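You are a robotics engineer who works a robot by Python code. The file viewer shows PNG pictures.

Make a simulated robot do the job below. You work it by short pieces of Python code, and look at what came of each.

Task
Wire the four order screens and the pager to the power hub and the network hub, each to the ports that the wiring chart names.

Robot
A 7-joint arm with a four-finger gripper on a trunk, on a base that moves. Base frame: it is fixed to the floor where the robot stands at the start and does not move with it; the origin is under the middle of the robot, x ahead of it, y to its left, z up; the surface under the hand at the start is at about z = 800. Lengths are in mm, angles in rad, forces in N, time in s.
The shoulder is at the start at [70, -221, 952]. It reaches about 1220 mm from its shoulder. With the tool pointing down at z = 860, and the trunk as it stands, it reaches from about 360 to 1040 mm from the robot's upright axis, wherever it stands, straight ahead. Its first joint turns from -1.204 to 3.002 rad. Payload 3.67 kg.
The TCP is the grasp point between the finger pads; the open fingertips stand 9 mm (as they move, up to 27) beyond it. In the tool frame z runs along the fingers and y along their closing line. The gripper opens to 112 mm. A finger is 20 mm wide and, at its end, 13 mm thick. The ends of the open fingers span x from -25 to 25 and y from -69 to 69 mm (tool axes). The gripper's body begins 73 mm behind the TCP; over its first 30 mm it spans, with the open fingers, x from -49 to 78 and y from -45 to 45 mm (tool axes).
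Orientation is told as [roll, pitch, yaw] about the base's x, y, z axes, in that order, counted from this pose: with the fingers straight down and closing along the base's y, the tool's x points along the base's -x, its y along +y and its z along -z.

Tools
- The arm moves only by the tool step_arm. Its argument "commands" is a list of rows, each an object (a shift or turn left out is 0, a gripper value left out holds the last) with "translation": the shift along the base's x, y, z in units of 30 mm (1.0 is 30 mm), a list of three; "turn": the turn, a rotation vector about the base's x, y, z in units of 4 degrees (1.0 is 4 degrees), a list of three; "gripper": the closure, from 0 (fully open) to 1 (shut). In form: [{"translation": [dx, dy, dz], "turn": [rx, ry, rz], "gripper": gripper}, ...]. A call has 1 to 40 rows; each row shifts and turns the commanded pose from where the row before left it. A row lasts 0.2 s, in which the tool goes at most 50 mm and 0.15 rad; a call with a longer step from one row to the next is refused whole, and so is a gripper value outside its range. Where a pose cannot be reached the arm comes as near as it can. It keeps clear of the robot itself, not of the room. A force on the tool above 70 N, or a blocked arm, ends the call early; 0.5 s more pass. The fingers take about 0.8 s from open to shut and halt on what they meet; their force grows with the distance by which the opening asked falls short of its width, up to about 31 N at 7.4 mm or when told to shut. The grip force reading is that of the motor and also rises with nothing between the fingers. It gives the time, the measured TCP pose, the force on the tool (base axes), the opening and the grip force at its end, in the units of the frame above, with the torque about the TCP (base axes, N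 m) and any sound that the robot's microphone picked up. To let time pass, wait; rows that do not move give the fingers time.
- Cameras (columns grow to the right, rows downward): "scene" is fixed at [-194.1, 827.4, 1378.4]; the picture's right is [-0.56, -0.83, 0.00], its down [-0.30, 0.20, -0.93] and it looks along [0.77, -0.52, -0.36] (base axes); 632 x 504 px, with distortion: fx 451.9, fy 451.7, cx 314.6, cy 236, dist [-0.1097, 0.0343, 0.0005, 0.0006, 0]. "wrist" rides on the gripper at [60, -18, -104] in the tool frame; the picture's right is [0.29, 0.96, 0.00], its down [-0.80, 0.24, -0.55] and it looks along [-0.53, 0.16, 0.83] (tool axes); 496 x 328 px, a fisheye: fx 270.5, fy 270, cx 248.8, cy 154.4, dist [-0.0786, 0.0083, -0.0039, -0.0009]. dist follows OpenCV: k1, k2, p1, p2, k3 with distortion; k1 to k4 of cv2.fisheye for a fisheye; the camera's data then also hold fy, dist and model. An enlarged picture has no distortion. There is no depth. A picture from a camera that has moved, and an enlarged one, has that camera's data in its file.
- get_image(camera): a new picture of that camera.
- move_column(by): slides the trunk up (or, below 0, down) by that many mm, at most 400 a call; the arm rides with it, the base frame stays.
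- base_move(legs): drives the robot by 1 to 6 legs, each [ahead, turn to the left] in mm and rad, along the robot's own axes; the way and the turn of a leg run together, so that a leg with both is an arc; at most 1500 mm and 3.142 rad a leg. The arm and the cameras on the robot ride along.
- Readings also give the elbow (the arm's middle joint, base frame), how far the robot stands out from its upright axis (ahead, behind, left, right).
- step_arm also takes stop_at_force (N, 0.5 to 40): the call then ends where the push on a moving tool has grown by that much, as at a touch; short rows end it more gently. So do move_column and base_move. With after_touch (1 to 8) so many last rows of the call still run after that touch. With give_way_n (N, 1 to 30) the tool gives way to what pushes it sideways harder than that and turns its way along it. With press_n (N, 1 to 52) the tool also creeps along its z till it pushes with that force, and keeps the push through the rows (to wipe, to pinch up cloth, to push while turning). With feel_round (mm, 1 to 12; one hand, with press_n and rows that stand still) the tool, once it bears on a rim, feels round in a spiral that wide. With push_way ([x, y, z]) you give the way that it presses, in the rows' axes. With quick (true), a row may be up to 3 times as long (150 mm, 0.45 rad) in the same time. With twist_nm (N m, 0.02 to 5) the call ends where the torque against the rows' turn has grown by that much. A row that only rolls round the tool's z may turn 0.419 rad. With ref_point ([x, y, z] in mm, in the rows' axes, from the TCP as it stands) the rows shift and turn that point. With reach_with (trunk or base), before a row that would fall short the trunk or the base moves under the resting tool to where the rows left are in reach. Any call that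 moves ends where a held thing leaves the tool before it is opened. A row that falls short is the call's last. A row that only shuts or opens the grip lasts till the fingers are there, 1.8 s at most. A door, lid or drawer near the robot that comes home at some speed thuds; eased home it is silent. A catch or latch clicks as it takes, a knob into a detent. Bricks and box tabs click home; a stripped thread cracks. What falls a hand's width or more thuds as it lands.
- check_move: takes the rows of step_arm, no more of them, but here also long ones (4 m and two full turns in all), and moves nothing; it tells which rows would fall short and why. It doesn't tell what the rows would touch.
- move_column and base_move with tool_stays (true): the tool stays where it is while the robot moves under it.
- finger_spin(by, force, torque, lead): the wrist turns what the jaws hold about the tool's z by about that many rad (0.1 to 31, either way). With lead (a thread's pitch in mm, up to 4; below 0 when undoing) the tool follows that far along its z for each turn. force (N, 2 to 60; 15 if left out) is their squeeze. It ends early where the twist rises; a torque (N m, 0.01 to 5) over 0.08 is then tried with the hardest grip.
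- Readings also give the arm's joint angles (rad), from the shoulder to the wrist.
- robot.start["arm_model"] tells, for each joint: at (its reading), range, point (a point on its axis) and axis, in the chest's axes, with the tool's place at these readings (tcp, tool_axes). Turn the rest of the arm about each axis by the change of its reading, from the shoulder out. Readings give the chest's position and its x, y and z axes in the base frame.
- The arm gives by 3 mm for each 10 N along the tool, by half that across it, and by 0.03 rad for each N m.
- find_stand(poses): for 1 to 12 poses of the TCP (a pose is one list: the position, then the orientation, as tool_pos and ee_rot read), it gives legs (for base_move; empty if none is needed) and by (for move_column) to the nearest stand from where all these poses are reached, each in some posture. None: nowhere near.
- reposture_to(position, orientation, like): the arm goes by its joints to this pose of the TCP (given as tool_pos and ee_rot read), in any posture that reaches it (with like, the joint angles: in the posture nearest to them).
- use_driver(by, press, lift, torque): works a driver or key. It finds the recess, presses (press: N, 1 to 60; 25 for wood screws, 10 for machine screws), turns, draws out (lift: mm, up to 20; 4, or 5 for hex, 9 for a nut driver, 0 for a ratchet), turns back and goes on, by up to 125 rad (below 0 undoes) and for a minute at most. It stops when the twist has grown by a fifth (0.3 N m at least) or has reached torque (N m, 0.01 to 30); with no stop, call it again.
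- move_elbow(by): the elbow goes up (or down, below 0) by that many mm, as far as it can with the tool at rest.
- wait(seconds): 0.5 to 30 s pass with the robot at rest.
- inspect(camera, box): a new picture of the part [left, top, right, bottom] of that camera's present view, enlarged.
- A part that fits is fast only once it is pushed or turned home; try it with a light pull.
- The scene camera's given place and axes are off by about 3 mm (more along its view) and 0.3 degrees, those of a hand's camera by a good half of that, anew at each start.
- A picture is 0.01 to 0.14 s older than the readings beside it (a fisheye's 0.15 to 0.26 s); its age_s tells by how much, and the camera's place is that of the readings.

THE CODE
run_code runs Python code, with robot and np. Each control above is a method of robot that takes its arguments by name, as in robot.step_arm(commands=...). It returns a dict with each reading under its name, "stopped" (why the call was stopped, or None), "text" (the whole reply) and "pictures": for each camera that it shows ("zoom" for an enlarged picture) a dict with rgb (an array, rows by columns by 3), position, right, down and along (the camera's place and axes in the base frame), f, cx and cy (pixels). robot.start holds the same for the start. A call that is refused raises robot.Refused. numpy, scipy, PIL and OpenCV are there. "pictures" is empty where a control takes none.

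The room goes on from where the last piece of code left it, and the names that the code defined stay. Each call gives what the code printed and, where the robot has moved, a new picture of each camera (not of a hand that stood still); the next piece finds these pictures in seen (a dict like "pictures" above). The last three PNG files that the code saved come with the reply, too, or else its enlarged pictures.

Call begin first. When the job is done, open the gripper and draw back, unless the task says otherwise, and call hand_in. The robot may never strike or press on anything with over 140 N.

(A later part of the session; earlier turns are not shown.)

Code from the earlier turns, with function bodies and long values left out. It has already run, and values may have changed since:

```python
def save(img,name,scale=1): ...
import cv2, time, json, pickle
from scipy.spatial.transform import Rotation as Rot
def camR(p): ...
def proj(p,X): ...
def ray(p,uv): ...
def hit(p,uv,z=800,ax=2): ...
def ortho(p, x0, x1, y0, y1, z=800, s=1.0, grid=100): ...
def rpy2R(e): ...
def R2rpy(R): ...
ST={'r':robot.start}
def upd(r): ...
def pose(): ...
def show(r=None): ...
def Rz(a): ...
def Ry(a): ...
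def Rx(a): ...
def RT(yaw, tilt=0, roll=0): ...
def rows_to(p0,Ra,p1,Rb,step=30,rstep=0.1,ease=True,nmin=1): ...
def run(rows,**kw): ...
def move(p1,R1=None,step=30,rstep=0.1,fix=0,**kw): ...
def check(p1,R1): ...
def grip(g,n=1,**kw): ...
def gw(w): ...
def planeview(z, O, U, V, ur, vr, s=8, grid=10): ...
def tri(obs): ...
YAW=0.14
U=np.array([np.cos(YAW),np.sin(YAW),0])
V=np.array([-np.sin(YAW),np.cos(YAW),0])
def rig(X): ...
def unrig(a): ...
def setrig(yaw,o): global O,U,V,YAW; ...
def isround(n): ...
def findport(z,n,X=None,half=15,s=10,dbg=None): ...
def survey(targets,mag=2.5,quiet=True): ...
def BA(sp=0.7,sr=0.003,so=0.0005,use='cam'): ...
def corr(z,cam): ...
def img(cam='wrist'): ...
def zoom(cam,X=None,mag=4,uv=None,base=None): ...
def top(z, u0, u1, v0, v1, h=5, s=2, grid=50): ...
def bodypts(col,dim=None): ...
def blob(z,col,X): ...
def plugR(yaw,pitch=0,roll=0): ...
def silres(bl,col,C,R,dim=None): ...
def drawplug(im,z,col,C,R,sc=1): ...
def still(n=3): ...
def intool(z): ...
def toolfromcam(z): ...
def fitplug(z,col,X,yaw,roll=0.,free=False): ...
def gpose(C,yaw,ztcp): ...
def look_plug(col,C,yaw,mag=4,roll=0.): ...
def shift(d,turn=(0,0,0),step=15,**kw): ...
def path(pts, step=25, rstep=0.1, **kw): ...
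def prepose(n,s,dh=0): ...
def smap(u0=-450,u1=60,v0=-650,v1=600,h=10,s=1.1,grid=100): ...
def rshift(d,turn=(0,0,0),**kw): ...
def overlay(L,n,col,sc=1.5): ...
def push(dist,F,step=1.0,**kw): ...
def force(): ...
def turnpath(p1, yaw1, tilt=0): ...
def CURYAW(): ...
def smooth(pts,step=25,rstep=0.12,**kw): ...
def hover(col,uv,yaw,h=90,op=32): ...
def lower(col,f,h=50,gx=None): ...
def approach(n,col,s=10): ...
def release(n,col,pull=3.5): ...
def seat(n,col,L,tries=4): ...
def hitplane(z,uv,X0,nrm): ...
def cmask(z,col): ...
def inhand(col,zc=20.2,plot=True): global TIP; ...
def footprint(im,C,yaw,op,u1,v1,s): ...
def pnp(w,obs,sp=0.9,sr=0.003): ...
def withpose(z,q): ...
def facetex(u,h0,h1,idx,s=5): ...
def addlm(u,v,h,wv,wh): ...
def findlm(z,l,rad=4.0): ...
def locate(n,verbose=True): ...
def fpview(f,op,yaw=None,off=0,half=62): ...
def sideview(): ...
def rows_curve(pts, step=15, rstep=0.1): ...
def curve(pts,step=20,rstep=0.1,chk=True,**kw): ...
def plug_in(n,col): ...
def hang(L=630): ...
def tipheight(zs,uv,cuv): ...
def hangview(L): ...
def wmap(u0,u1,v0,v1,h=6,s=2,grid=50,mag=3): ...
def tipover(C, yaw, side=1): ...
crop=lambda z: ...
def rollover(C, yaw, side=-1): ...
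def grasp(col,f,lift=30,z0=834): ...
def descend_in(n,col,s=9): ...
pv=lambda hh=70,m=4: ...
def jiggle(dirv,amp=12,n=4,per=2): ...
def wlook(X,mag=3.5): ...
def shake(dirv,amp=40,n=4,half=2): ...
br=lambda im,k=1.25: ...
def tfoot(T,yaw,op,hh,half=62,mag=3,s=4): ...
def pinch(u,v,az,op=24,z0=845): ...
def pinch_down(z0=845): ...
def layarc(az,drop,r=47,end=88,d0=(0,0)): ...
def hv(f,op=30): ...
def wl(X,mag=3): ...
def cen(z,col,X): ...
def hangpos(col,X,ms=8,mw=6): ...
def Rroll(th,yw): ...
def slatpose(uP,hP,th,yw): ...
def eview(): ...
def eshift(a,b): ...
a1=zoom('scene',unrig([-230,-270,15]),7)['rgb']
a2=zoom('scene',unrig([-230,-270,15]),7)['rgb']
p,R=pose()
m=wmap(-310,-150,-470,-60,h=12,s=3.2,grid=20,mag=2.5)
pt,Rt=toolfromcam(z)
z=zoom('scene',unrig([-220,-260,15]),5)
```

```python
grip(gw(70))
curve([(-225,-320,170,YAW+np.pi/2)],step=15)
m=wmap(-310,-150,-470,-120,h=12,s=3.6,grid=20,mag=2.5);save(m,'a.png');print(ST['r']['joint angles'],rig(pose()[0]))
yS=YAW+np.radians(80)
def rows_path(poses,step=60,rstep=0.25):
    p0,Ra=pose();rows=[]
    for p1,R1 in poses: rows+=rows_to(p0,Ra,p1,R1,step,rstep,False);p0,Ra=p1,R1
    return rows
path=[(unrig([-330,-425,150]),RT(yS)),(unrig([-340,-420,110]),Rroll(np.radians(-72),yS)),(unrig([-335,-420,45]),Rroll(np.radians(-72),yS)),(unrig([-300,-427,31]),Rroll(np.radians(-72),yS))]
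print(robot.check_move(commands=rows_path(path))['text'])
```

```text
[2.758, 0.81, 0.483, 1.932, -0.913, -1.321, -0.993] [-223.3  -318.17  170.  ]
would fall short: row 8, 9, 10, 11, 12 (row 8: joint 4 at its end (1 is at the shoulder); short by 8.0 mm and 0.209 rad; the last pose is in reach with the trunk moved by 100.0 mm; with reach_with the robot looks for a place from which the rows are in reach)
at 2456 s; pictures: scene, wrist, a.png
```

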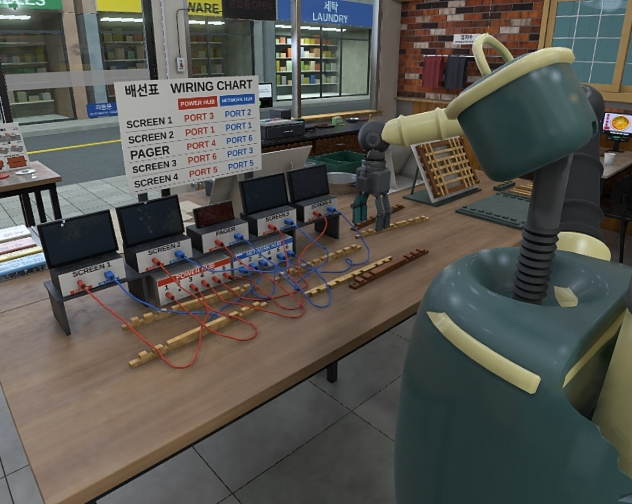

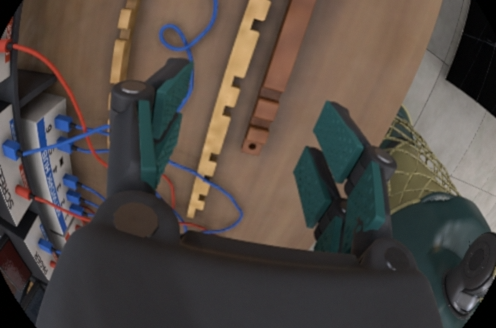

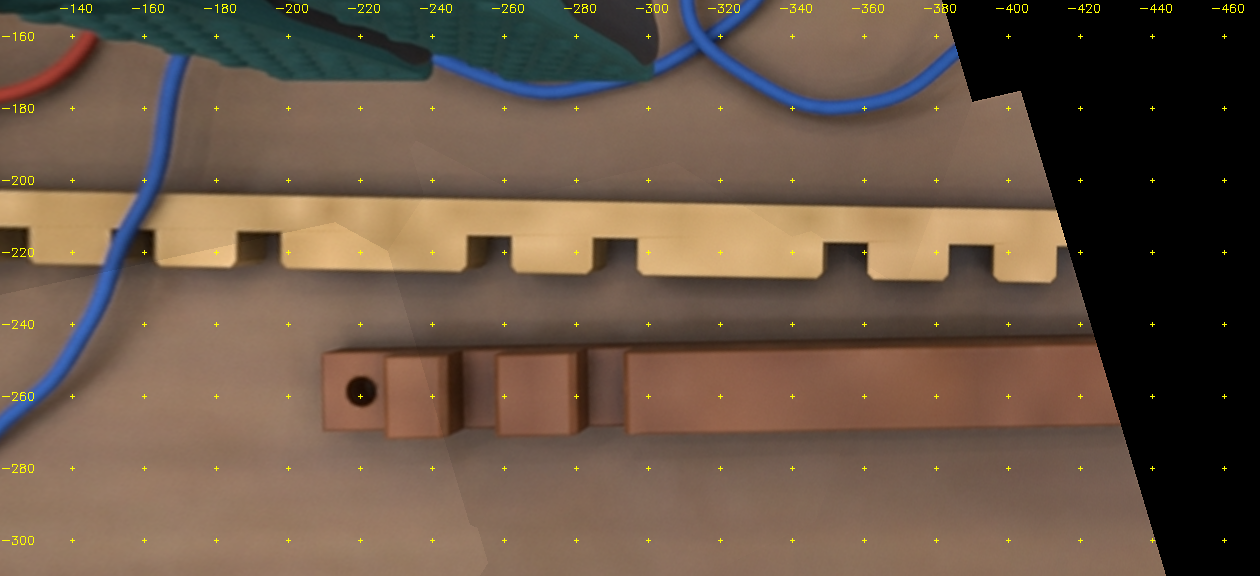

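```python
yD=YAW+np.radians(89)
grip(gw(30))
move(unrig([-214.5,-223.5,64]),RT(yD),step=12,fix=1)
im=tfoot((-214.5,-223.5),yD,30,12,s=6);save(im,'a.png')
```

```text
tool by camera [-214.4  -222.54   64.97] by reading [-212.39 -223.72   65.6 ]
at 2460 s; pictures: scene, wrist, a.png
```

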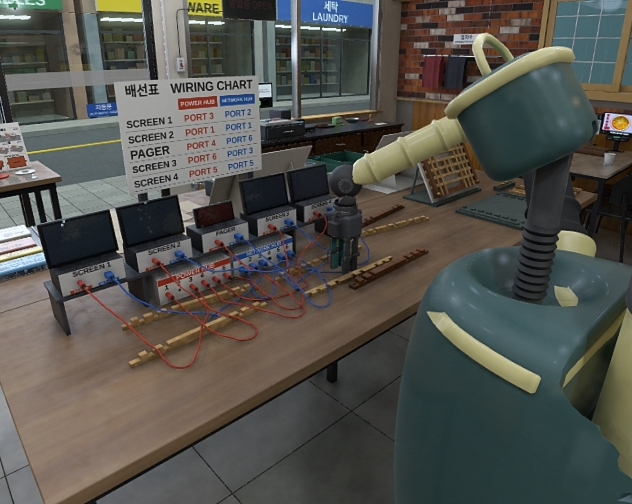

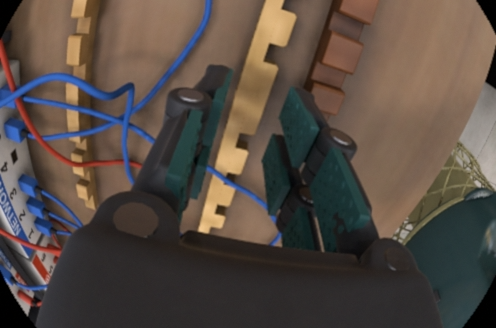

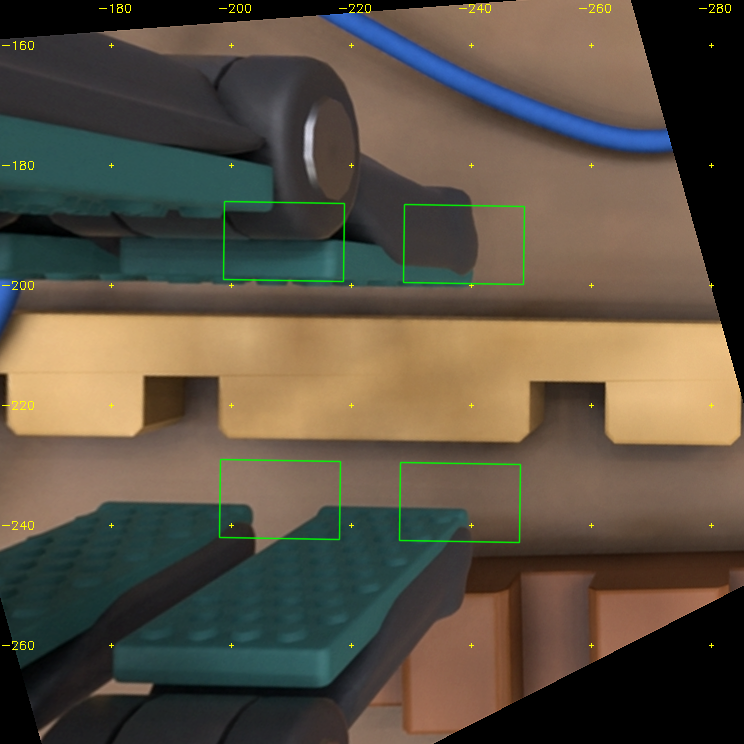

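```python
rshift([-0.7,-1,0]);p,R=pose();r=shift([0,0,831.5-p[2]],step=3,stop_at_force=3);show()
assert pose()[0][2]<833.5
grip(1,1);still(1);show();z0=pose()[0][2]
shift([0,0,28],step=4)
c=rig(pose()[0])
r=move(unrig([-251,-265,c[2]]),RT(YAW+np.radians(80)),step=4,rstep=0.02,stop_at_force=5);show()
a1=zoom('scene',unrig([-250,-300,25]),5)['rgb']
r=upd(robot.step_arm(commands=[dict(translation=[0,0,-0.6/30])]*18,stop_at_force=2.0));show();print(pose()[0][2]-z0)
a2=zoom('scene',unrig([-250,-300,25]),5)['rgb']
save(np.hstack([a1,a2]),'a.png',1.3)
```

```text
t 2464.0 p [697.7, 133.6, 830.0] rpy [-0.004, 0.002, 1.704] F [0.4, -0.1, 0.3] T [-0.01, -0.02, 0.02] w 30.5 ff 0.1 stop None
t 2465.3 p [698.4, 134.0, 831.1] rpy [-0.004, 0.002, 1.704] F [0.3, 0.2, 0.5] T [0.0, 0.01, -0.01] w 19.9 ff 30.4 stop None
t 2471.3 p [667.7, 88.2, 859.2] rpy [0.001, -0.003, 1.552] F [0.4, -0.5, -0.4] T [0.01, 0.03, -0.03] w 19.9 ff 31.5 stop None
t 2474.8 p [668.6, 88.1, 852.8] rpy [0.001, -0.002, 1.552] F [0.1, 0.0, 0.8] T [-0.03, 0.0, 0.03] w 19.9 ff 30.4 stop stopped in row 15: the force on the tool changed by as much as was asked; the commanded pose now lies on the row's line, as far along as the tool got
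21.699999999999932
at 2475 s; pictures: scene, wrist, a.png
```

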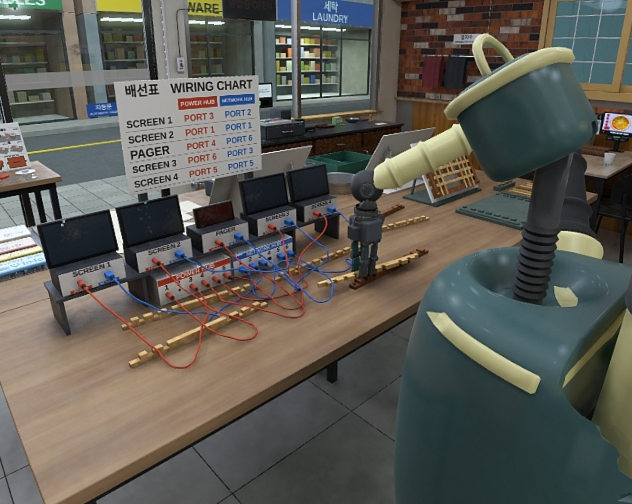

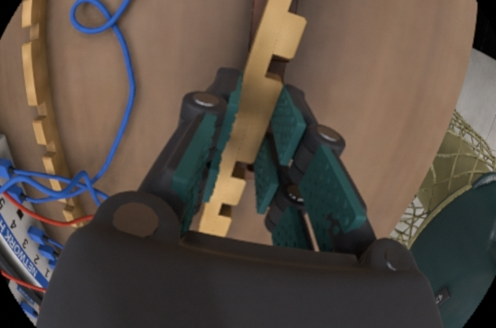

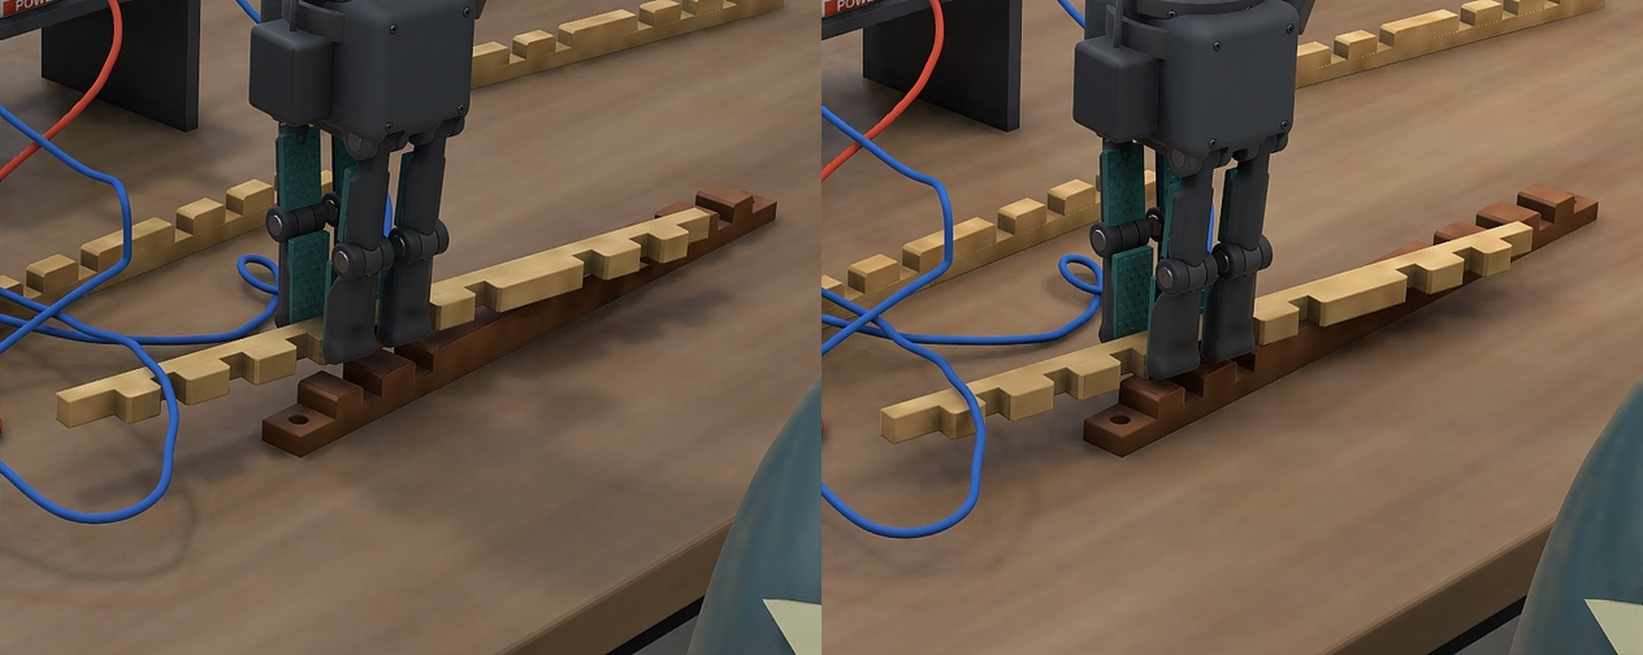

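```python
shift([0,0,-0.5]);grip(gw(27));still(2)
a1=zoom('scene',unrig([-250,-300,25]),5)['rgb']
shift([0,0,25],step=3);grip(gw(70))
curve([(-275,-370,190,YAW+np.radians(80))],step=12)
a2=zoom('scene',unrig([-250,-300,25]),5)['rgb']
save(np.hstack([a1,a2]),'b.png',1.2)
m=wmap(-330,-190,-500,-200,h=32,s=4.2,grid=20,mag=2.5);save(m,'a.png');print(ST['r']['joint angles'],rig(pose()[0]))
```

```text
[2.836, 1.011, 0.534, 1.991, -1.016, -1.503, -0.799] [-274.8  -369.23  188.1 ]
at 2484 s; pictures: scene, wrist, b.png, a.png
```

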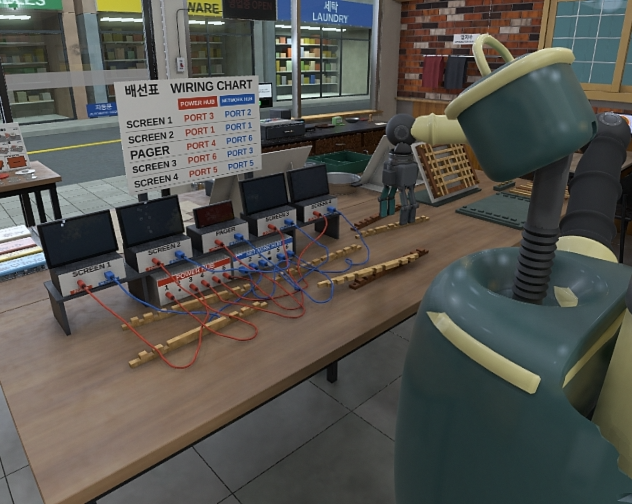

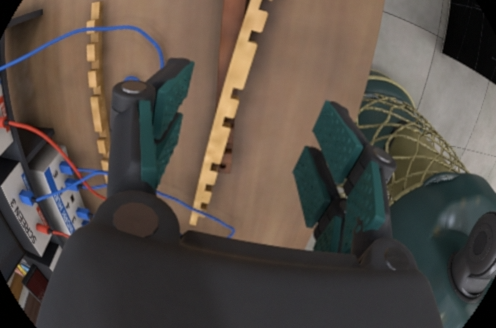

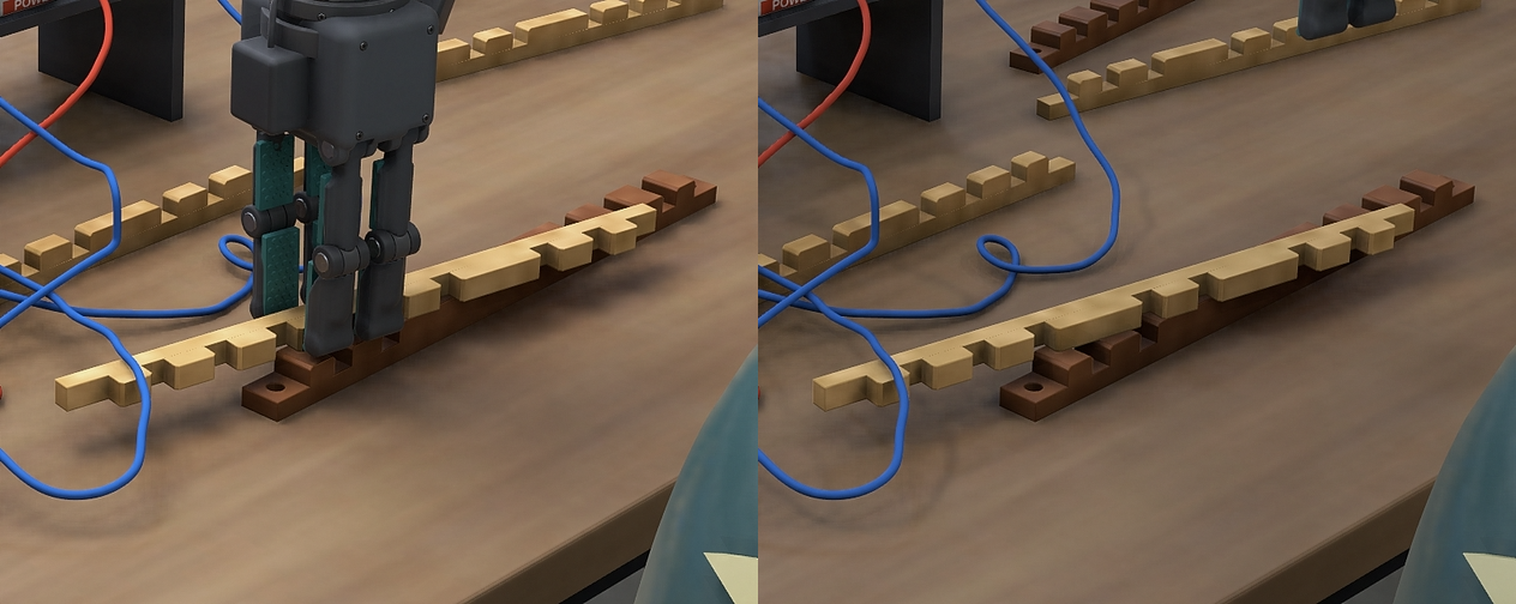

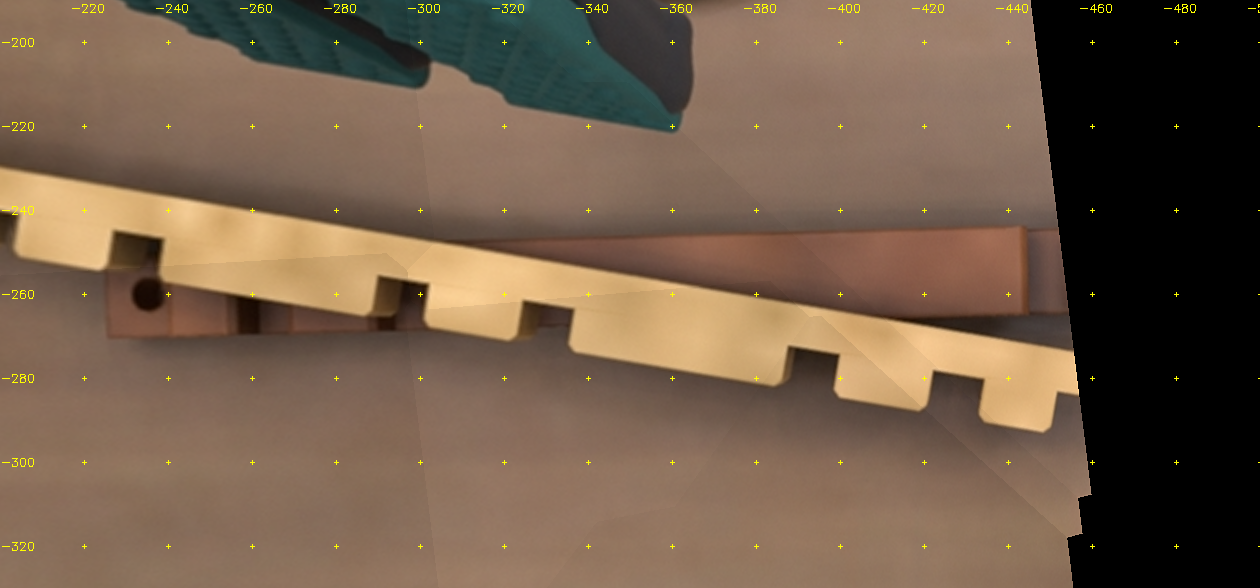

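```python
yS=YAW+np.radians(80.3);PHI=np.radians(75);RS=Rroll(-PHI,yS)
nn=np.array([0.986,-0.168]);G=np.array([-288.7,-425.0])
def sp(n,h): return unrig([*(G+n*nn),h])
curve([(-310,-420,190,yS)],step=15)
r=upd(robot.move_column(by=200,tool_stays=True));print(r['joint angles'],r['elbow'],r['trunk travel left (down, up)'])
path=[(sp(-45,130),Rroll(-PHI/2,yS)),(sp(-45,90),RS),(sp(-45,30),RS),(sp(-11,32),RS),(sp(-11,70),RS),(sp(40,80),RT(yS)),(unrig([-196,-390,36]),RT(YAW+np.radians(88)))]
print(robot.check_move(commands=rows_path(path))['text'])
```

```text
[2.519, 1.356, 0.649, 2.15, -1.415, -1.491, -0.735] [278.4, -399.3, 1243.9] [-604.0, 236.0]
would fall short: row 4, 5, 6, 7, 8, 9 (row 4: joint 4 at its end (1 is at the shoulder); short by 6.0 mm and 0.105 rad; another posture of the arm reaches the last pose; with reach_with the robot looks for a place from which the rows are in reach)
at 2491 s; pictures: scene, wrist
```

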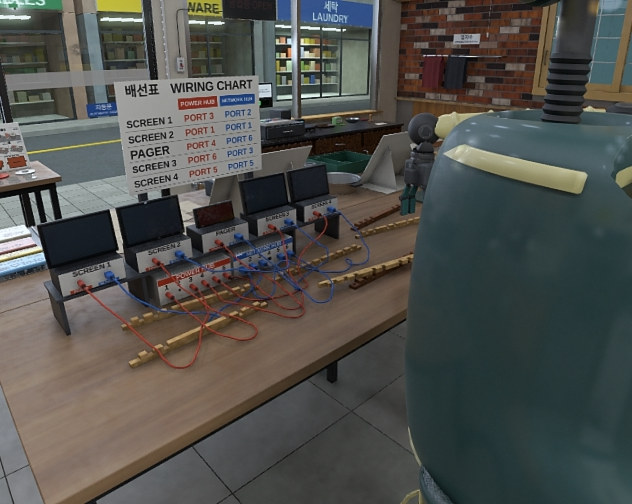

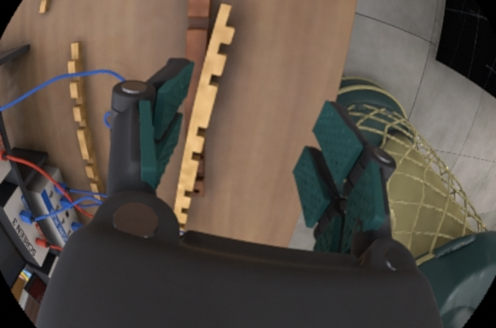

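```python
r=upd(robot.move_column(by=140,tool_stays=True));print(r['joint angles'],r['elbow'],r['trunk travel left (down, up)'])
print(robot.check_move(commands=rows_path(path))['text'])
```

```text
[2.309, 1.319, 0.55, 2.143, -1.587, -1.232, -0.7] [308.1, -390.6, 1375.1] [-744.0, 96.0]
every row is in reach
at 2493 s; pictures: scene, wrist
```

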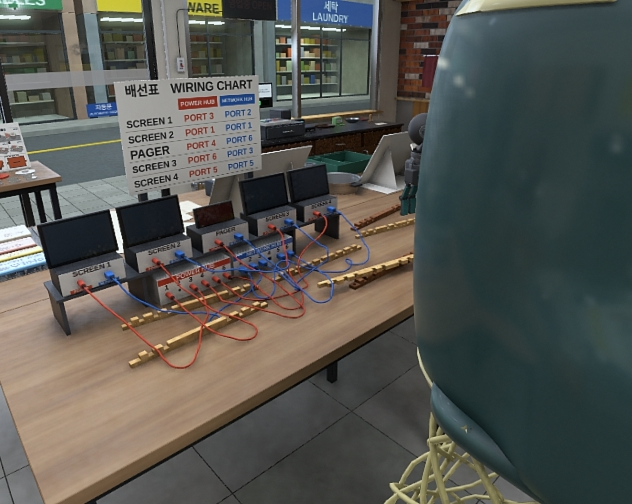

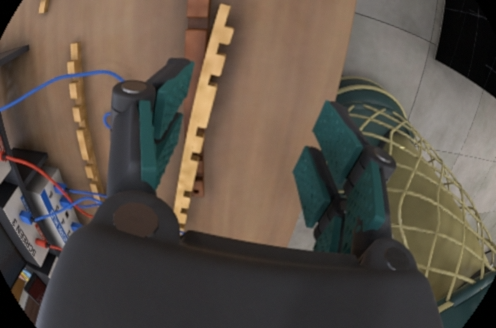

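```python
grip(gw(22))
r=move(sp(-42,150),Rroll(-PHI/2,yS),step=10,rstep=0.07,stop_at_force=10);print(r['joint angles'],r['elbow'])
r=move(sp(-42,100),RS,step=8,rstep=0.06,stop_at_force=10);print(r['text'])
```

```text
[2.281, 1.679, 0.435, 2.412, -2.573, -1.019, -0.37] [172.6, -430.0, 1245.7]
short by [-1.17  1.37 23.7 ] time: 2499.7
tool_pos: [611.4, -74.0, 923.7]
ee_rot: [-1.031, -0.004, 1.563]
wrist_force: [0.8, -0.6, 0.0]
torque: [0.0, -0.03, 0.01]
gripper_width: 21.5
finger_force: 0.1
joint angles: [2.651, 2.557, 0.293, 2.405, -2.855, -0.958, -1.119]
elbow: [-11.6, -225.7, 901.1]
out of reach, approached as far
time: 2499.7
tool_pos: [611.4, -74.0, 923.7]
ee_rot: [-1.031, -0.004, 1.563]
wrist_force: [0.8, -0.6, 0.0]
torque: [0.0, -0.03, 0.01]
gripper_width: 21.5
finger_force: 0.1
joint angles: [2.651, 2.557, 0.293, 2.405, -2.855, -0.958, -1.119]
elbow: [-11.6, -225.7, 901.1]
out of reach, approached as far as the arm can: row 9 (row 9: joint 2, 5 at its end (1 is at the shoulder); short by 5.0 mm and 0.052 rad)
joints allow a turn about the tool's z of: [4.014, -1.92]
trunk travel left (down, up): [-744.0, 96.0]
robot x, y, heading: [24.3, 302.5, 0.116]
stands out: [577.0, 280.0, 300.0, 608.0]
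chest position: [26.1, 300.5, 1296.5]
chest axes: [[0.9931, 0.1176, 0.0001], [-0.1176, 0.9931, 0.0004], [-0.0001, -0.0004, 1.0]]
at 2500 s; pictures: scene, wrist
```

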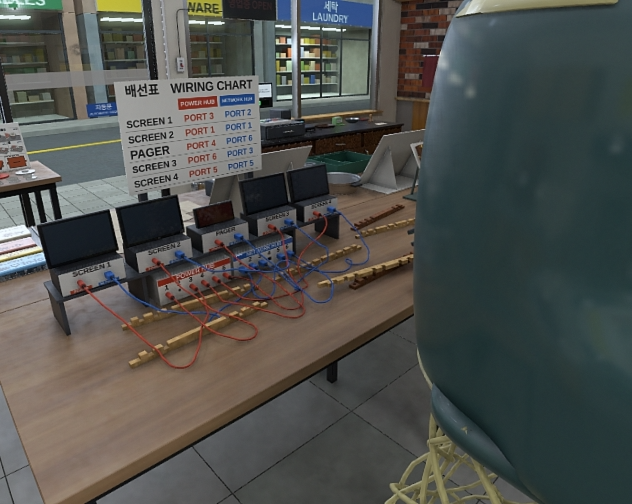

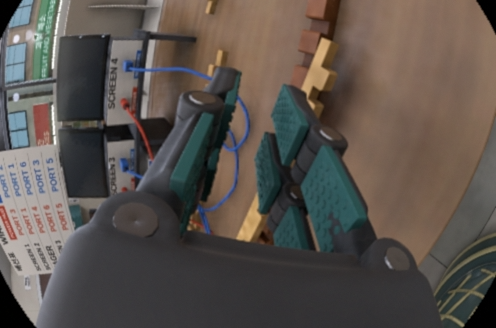

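```python
r=move(sp(-42,160),Rroll(-PHI/2,yS),step=8,rstep=0.05,stop_at_force=10);print(r['joint angles'],r['elbow'])
r=move(sp(-30,260),RT(yS),step=12,rstep=0.07,stop_at_force=10);print(r['joint angles'],r['elbow'])
r=upd(robot.move_elbow(by=300));print(r['joint angles'],r['elbow'])
```

```text
[2.735, 2.079, 0.23, 2.414, -2.501, -1.293, -0.787] [110.3, -370.9, 1056.4]
[2.693, 1.237, 0.248, 2.182, -1.445, -1.218, -0.737] [287.3, -382.4, 1443.1]
[2.658, 0.363, -0.304, 2.182, -0.408, -0.412, -1.504] [398.0, -72.8, 1710.1]
at 2510 s; pictures: scene, wrist
```

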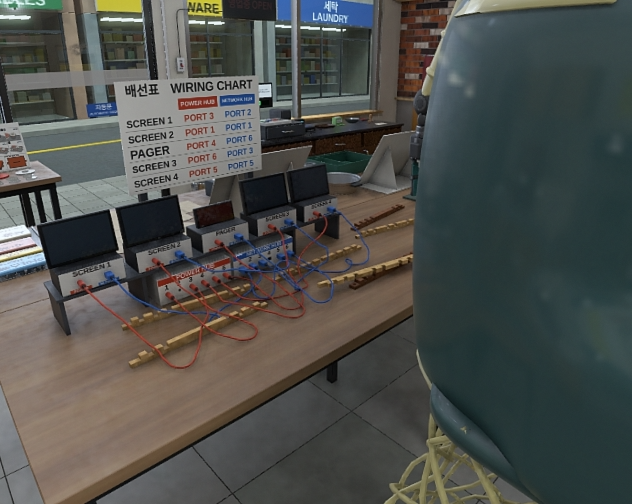

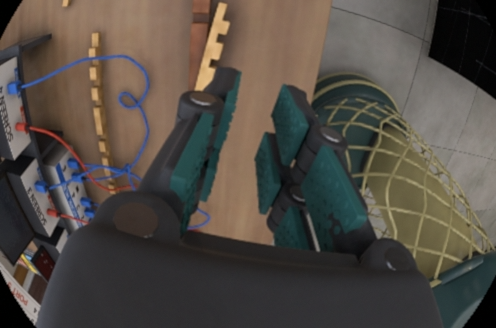

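```python
from scipy.optimize import least_squares
AM=robot.start['arm_model'];q0=np.array(AM['at']);LO,HI=np.array(AM['range']).T
def fk(q,cp=None):
    r=ST['r'];cp=np.array(r['chest position']) if cp is None else cp;CA=np.array(r['chest axes']).T
    Rm=np.eye(3);t=np.zeros(3);pts=[]
    for i in range(7):
        a=np.array(AM['axis'][i]);a/=np.linalg.norm(a);p=np.array(AM['point'][i])
        pts.append(cp+CA@(Rm@p+t))
        Ri=Rot.from_rotvec(a*(q[i]-q0[i])).as_matrix();t=t+Rm@(p-Ri@p);Rm=Rm@Ri
    return cp+CA@(Rm@np.array(AM['tcp'])+t),CA@Rm@np.array(AM['tool_axes']).T,pts
q=np.array(ST['r']['joint angles']);p,R,pts=fk(q);print(p-pose()[0],Rot.from_matrix(R@pose()[1].T).magnitude(),pts[3])
def ik(p1,R1,qs,j2=None,w=0.02):
    def f(q):
        p,R,_=fk(q);e=[*(p-p1)/100,*Rot.from_matrix(R@R1.T).as_rotvec()*2,*(w*(q-qs))]
        if j2 is not None: e.append(q[1]-j2)
        return e
    s=least_squares(f,np.clip(qs,LO+1e-3,HI-1e-3),bounds=(LO,HI));p,R,pts=fk(s.x);return s.x,np.linalg.norm(p-p1),pts[3]
for j2 in (0.4,0.8,1.2,1.6):
    for qs in ([2.3,j2,0.2,2.3,0.3,1.0,2.0],[2.3,j2,0.2,2.3,0.3,1.0,-2.0]):
        q,e,el=ik(sp(-20,40),RS,np.array(qs),j2,0.002);print(j2,q.round(2),round(e,1),el.round())
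```

```text
[-1.39  0.08  0.67] 0.002930017492772524 [ 398.05  -73.81 1708.11]
0.4 [ 2.81  1.73 -0.39  2.27 -0.21  0.82  3.  ] 22.7 [ 183. -418. 1197.]
0.4 [ 1.73  0.4  -0.22  2.19 -0.33  1.8  -1.57] 0.0 [ 619.  -63. 1336.]
0.8 [ 2.73  1.82 -0.29  2.26 -0.29  0.83  3.  ] 17.6 [ 157. -411. 1156.]
0.8 [ 1.78  0.8  -0.    2.19 -0.58  1.61 -1.96] 0.0 [ 525. -238. 1337.]
1.2 [ 2.67  1.93 -0.21  2.25 -0.37  0.81  3.  ] 13.1 [ 125. -398. 1114.]
1.2 [ 1.65  1.2   0.36  2.19 -0.74  1.34 -2.31] 0.0 [ 379. -363. 1279.]
1.6 [ 2.62  2.04 -0.14  2.23 -0.46  0.76  3.  ] 8.5 [  88. -378. 1070.]
1.6 [ 0.61  1.42  1.57  2.19 -0.8   1.08 -2.56] 3.8 [ 245. -409. 1206.]
at 2510 s; pictures: none, as the robot has not moved
```

```python
yS2=yS-np.pi
def RS2(phi,yw=None): 
    yw=yS2 if yw is None else yw
    return Rroll(phi,yw)
Rr=RS2(PHI);print('z',Rr[:,2]@U,Rr[:,2]@V,Rr[2,2])
q=np.array([1.78,0.8,0,2.19,-0.58,1.61,1.18])
for (n_,h_,ph) in [(-42,200,75),(-42,100,75),(-42,32,75),(-11,32,75),(-11,60,75),(0,65,60),(15,70,45),(30,75,30),(45,75,15),(60,70,0),(90,36,0)]:
    q,e,el=ik(sp(n_,h_),RS2(np.radians(ph)),q,0.9,0.002);print(n_,h_,ph,q.round(2),round(e,1),el.round())
```

```text
z 0.9521164378556519 -0.1627482431772576 -0.25881904510252074
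-42 200 75 [ 2.32  0.9  -0.28  2.47 -0.59  1.46  1.05] 0.0 [ 424. -291. 1485.]
-42 100 75 [ 1.96  0.9  -0.08  2.32 -0.63  1.57  1.08] 0.0 [ 479. -280. 1384.]
-42 32 75 [ 1.74  0.9   0.05  2.2  -0.65  1.6   1.09] 0.0 [ 494. -275. 1315.]
-11 32 75 [ 1.76  0.9   0.09  2.16 -0.62  1.53  1.09] 0.0 [ 494. -275. 1322.]
-11 60 75 [ 1.84  0.9   0.03  2.21 -0.61  1.53  1.09] 0.0 [ 489. -276. 1350.]
0 65 60 [ 2.04  0.9  -0.04  2.26 -0.42  1.2   1.04] 0.0 [ 472. -280. 1410.]
15 70 45 [ 2.19  0.9  -0.04  2.24 -0.14  0.85  0.88] 0.0 [ 450. -283. 1456.]
30 75 30 [2.28 0.9  0.01 2.17 0.37 0.57 0.47] 0.0 [ 438. -283. 1479.]
45 75 15 [ 2.26  0.9   0.12  2.05  1.18  0.51 -0.26] 0.0 [ 443. -280. 1477.]
60 70 0 [ 2.16  0.9   0.27  1.88  1.75  0.71 -0.78] 0.0 [ 462. -274. 1451.]
90 36 0 [ 2.02  0.9   0.38  1.78  1.75  0.73 -0.81] 0.0 [ 482. -269. 1412.]
at 2510 s; pictures: none, as the robot has not moved
```

```python
move(sp(-30,340),RT(yS),step=15)
q,e,el=ik(sp(-30,340),RT(yS2),np.array([2.6,0.9,0.1,2.18,1.9,0.9,-0.9]),0.85,0.002);print(q.round(2),e,el)
r=upd(robot.reposture_to(position=[float(x) for x in sp(-30,340)],orientation=[0,0,float(yS2)],like=[float(x) for x in q]));print(r['joint angles'],r['elbow'],r['stopped'])
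for (n_,h_,ph) in [(-10,200,0),(-10,170,20),(-20,150,40),(-30,130,60),(-40,110,75)]:
    r=move(sp(n_,h_),RS2(np.radians(ph)),step=12,rstep=0.06,stop_at_force=10);print(ph,r['joint angles'],r['elbow'])
    if r['stopped'] or 'out of reach' in r['text']: break
```

```text
[ 2.92  0.85 -0.04  2.17  2.06  0.96 -0.93] 6.213386933769758e-05 [ 278.61 -285.44 1622.45]
[2.913, 0.846, -0.042, 2.168, 2.07, 0.96, -0.93] [279.4, -285.2, 1622.9] None
0 [2.587, 0.846, 0.0, 2.119, 1.885, 0.733, -0.815] [374.3, -273.9, 1572.8]
20 [2.602, 0.892, -0.096, 2.267, 1.056, 0.538, -0.127] [366.5, -294.2, 1555.7]
40 [2.674, 1.299, -0.138, 2.381, 0.387, 0.82, 0.084] [269.3, -398.7, 1402.5]
60 [2.716, 1.503, -0.321, 2.405, -0.264, 0.96, 0.312] [223.6, -422.1, 1296.6]
75 [2.635, 1.705, -0.33, 2.337, -0.709, 1.011, 0.394] [173.2, -420.6, 1205.5]
at 2532 s; pictures: scene, wrist
```

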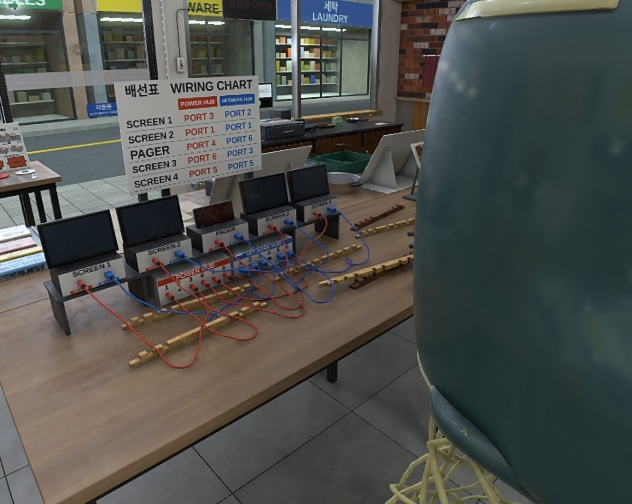

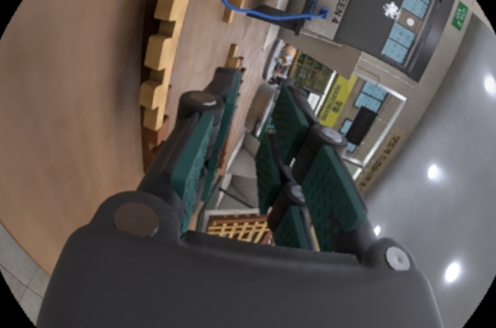

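```python
r=upd(robot.move_elbow(by=130));print(r['joint angles'],r['elbow'])
r=move(sp(-42,45),RS2(PHI),step=5,stop_at_force=4);show()
move(sp(-42,40),RS2(PHI),fix=1,stop_at_force=4);show()
r=upd(robot.step_arm(commands=[dict(translation=[0,0,-0.7/30])]*22,stop_at_force=2.2));show();print(rig(pose()[0]),r['joint angles'],r['elbow'])
p,R=pose();w=zoom('wrist',p+R@[0,0,40],1.8);save(br(w['rgb']),'a.png',1.8)
```

```text
[2.77, 1.665, -0.483, 2.34, -0.712, 1.04, 0.433] [190.4, -422.2, 1218.4]
t 2537.0 p [611.1, -76.5, 845.7] rpy [1.31, 0.002, -1.584] F [0.3, -0.4, -0.4] T [-0.02, -0.02, -0.01] w 21.5 ff 0.0 stop None
t 2538.3 p [614.0, -76.5, 839.2] rpy [1.303, -0.004, -1.587] F [0.1, 0.2, 1.2] T [-0.01, 0.0, 0.02] w 21.5 ff 0.0 stop None
t 2542.7 p [613.1, -75.6, 828.7] rpy [1.305, -0.002, -1.587] F [0.8, 1.5, 2.2] T [0.07, -0.04, 0.04] w 21.0 ff 0.0 stop stopped in row 19: the force on the tool changed by as much as was asked; the commanded pose now lies on the row's line, as far along as the tool got
[-329.62 -418.26   28.7 ] [2.704, 1.887, -0.426, 2.21, -0.827, 0.918, 0.354] [136.0, -400.1, 1112.9]
at 2543 s; pictures: scene, wrist, a.png
```

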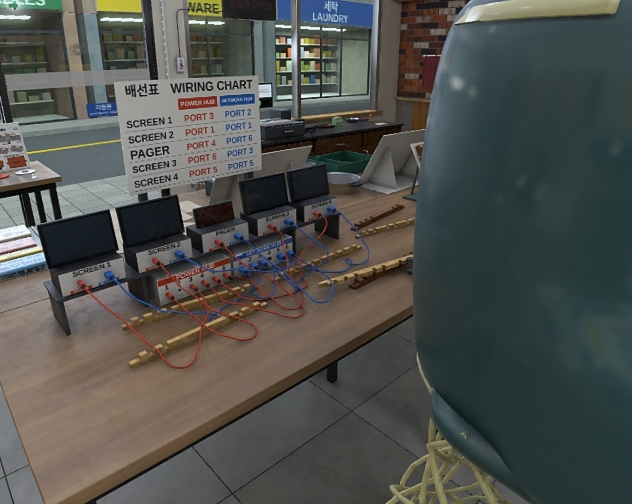

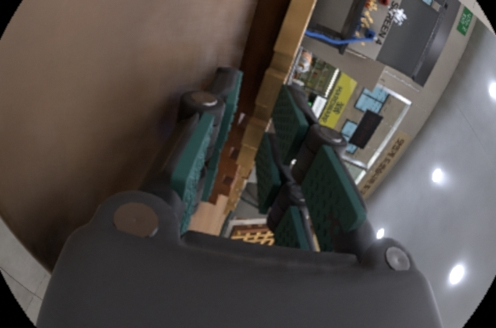

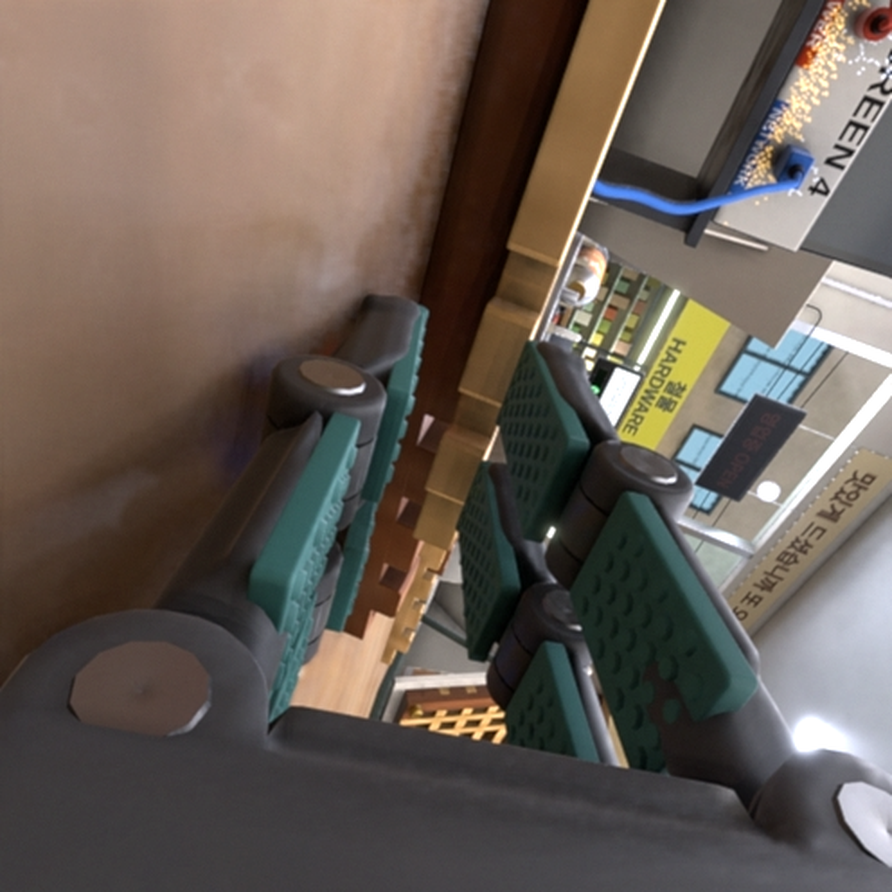

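```python
def sview():
    p,R=pose();w=zoom('wrist',p+R@[0,0,27],3.2);im=br(w['rgb']).copy()
    t=np.array([np.cos(np.radians(80.3)),np.sin(np.radians(80.3))])
    for s0,s1 in [(5,27),(-25.5,-7.5)]:
        P=[unrig([*(G+s*t),h]) for s,h in [(s0,20),(s1,20),(s1,32),(s0,32)]]
        cv2.polylines(im,[proj(w,np.array(P)).round().astype(np.int32)],True,(0,255,0),1)
    return im
shift([0,0,3.5]);move(sp(-32,32.3),RS2(PHI),step=2,fix=1,stop_at_force=3);show();print(rig(pose()[0]))
save(sview(),'a.png',1.8)
```

```text
t 2545.9 p [623.2, -74.0, 832.5] rpy [1.309, 0.001, -1.586] F [0.9, -0.2, -0.5] T [-0.03, -0.03, -0.03] w 21.4 ff 0.1 stop None
[-319.4  -418.23   32.5 ]
at 2546 s; pictures: scene, wrist, a.png
```

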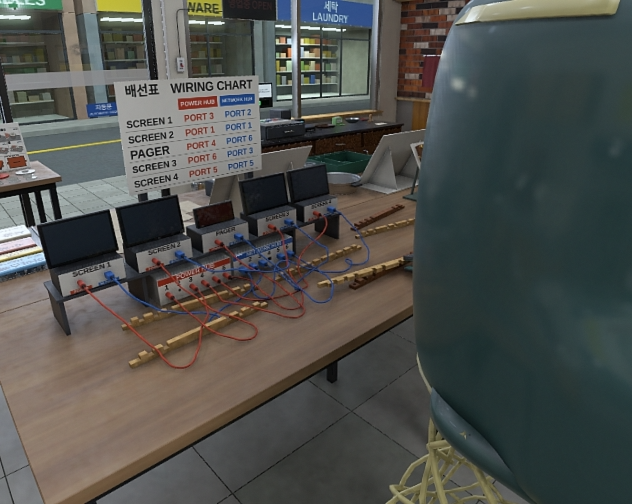

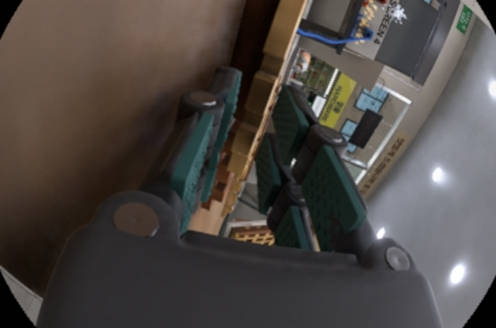

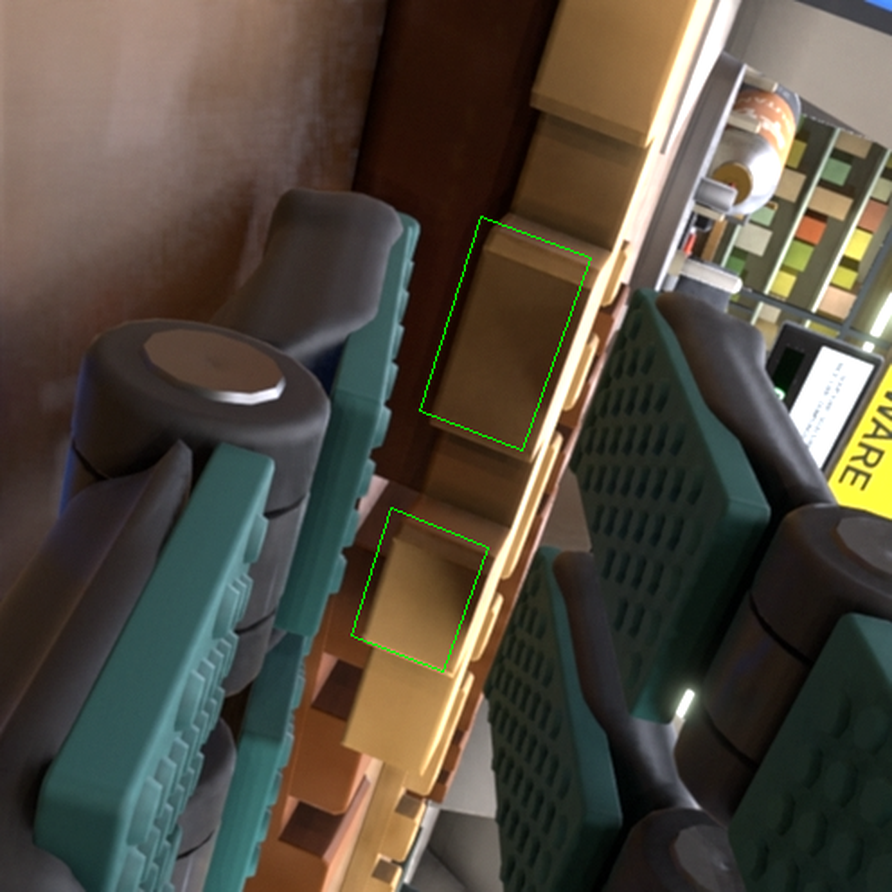

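```python
tv=np.cos(np.radians(80.3))*U+np.sin(np.radians(80.3))*V
r=move(sp(-21,33.3)-2*tv,RS2(PHI),step=1.5,stop_at_force=2.5);show();a1=sview()
r=move(sp(-12,33.3)-2*tv,RS2(PHI),step=1.5,stop_at_force=2.5);show();print(rig(pose()[0]))
save(np.hstack([a1,sview()]),'a.png',1.5)
```

```text
t 2548.5 p [633.6, -76.5, 832.5] rpy [1.309, 0.001, -1.586] F [-0.4, 0.2, 1.0] T [-0.03, 0.0, -0.03] w 21.4 ff 0.1 stop None
t 2551.0 p [641.7, -78.3, 834.6] rpy [1.309, 0.001, -1.586] F [0.0, 0.3, -0.1] T [-0.01, 0.0, 0.03] w 21.4 ff 0.1 stop None
[-301.78 -425.34   34.6 ]
at 2551 s; pictures: scene, wrist, a.png
```

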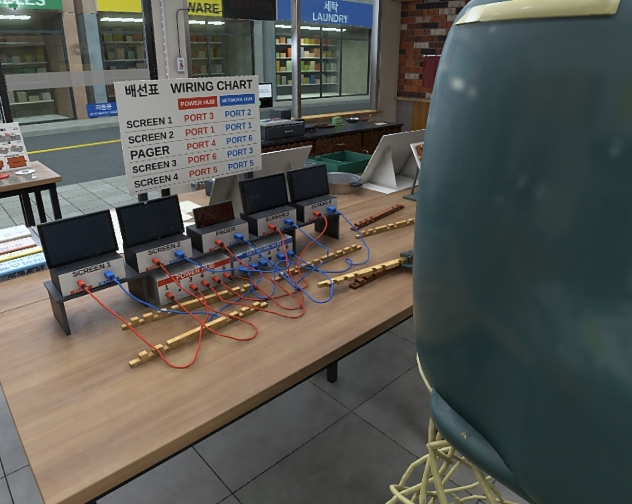

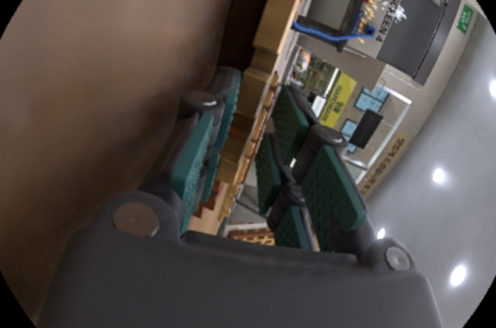

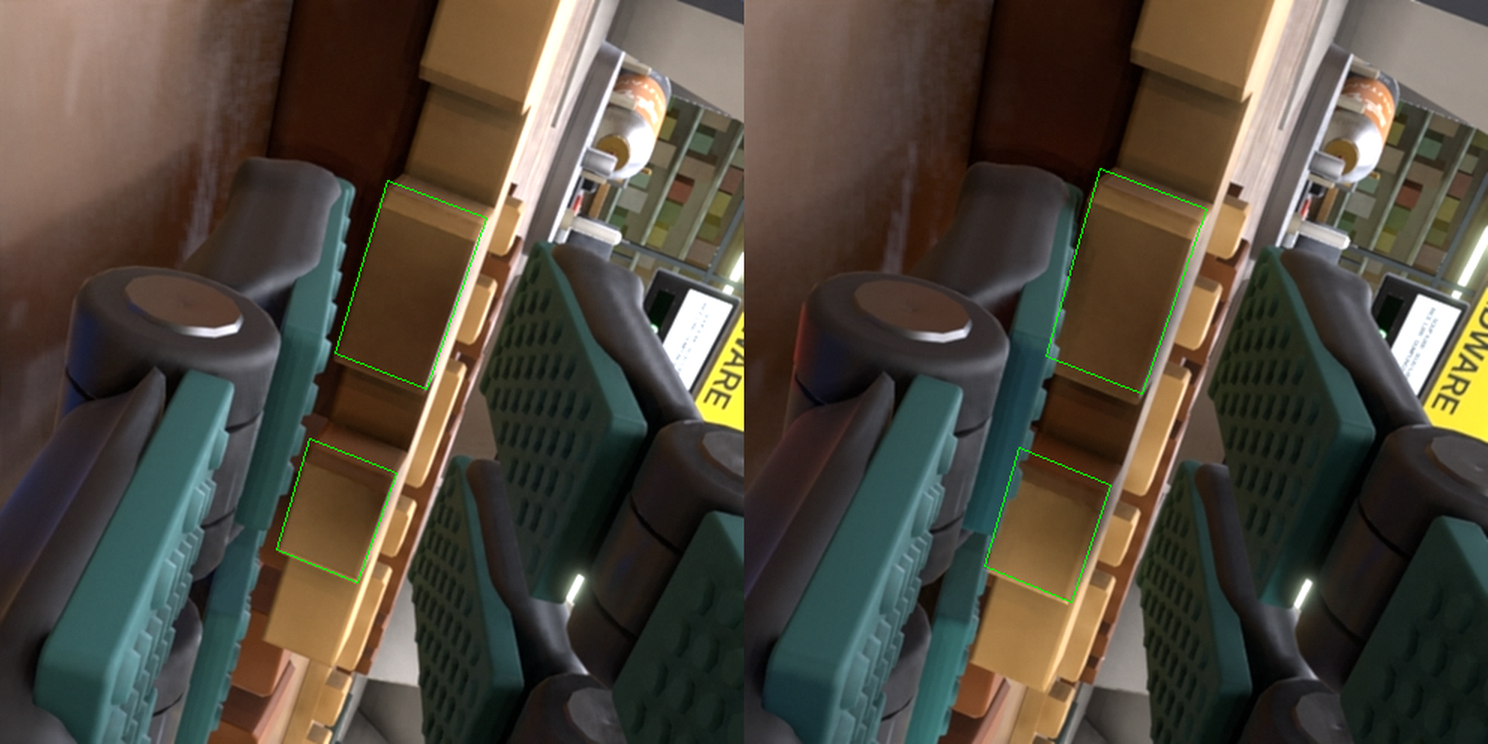

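```python
shift(1.5*(nn[0]*U+nn[1]*V)+np.array([0,0,1.2]),step=1.5,stop_at_force=3)
grip(1,1);still(1);show()
a0=sview();a1=zoom('scene',unrig([-240,-220,30]),5)['rgb']
shift([0,0,12],step=2,stop_at_force=6);show()
a2=zoom('scene',unrig([-240,-220,30]),5)['rgb']
save(np.hstack([a1,a2]),'a.png',1.2);save(np.hstack([a0,sview()]),'b.png',1.3)
```

```text
t 2553.1 p [643.9, -80.6, 834.0] rpy [1.309, 0.003, -1.585] F [0.9, 0.0, 0.5] T [-0.01, 0.03, -0.03] w 12.1 ff 31.2 stop None
t 2555.4 p [643.8, -79.0, 848.4] rpy [1.309, 0.001, -1.585] F [-0.4, -0.4, -0.7] T [-0.06, 0.01, 0.03] w 12.1 ff 30.8 stop None
at 2555 s; pictures: scene, wrist, a.png, b.png
```

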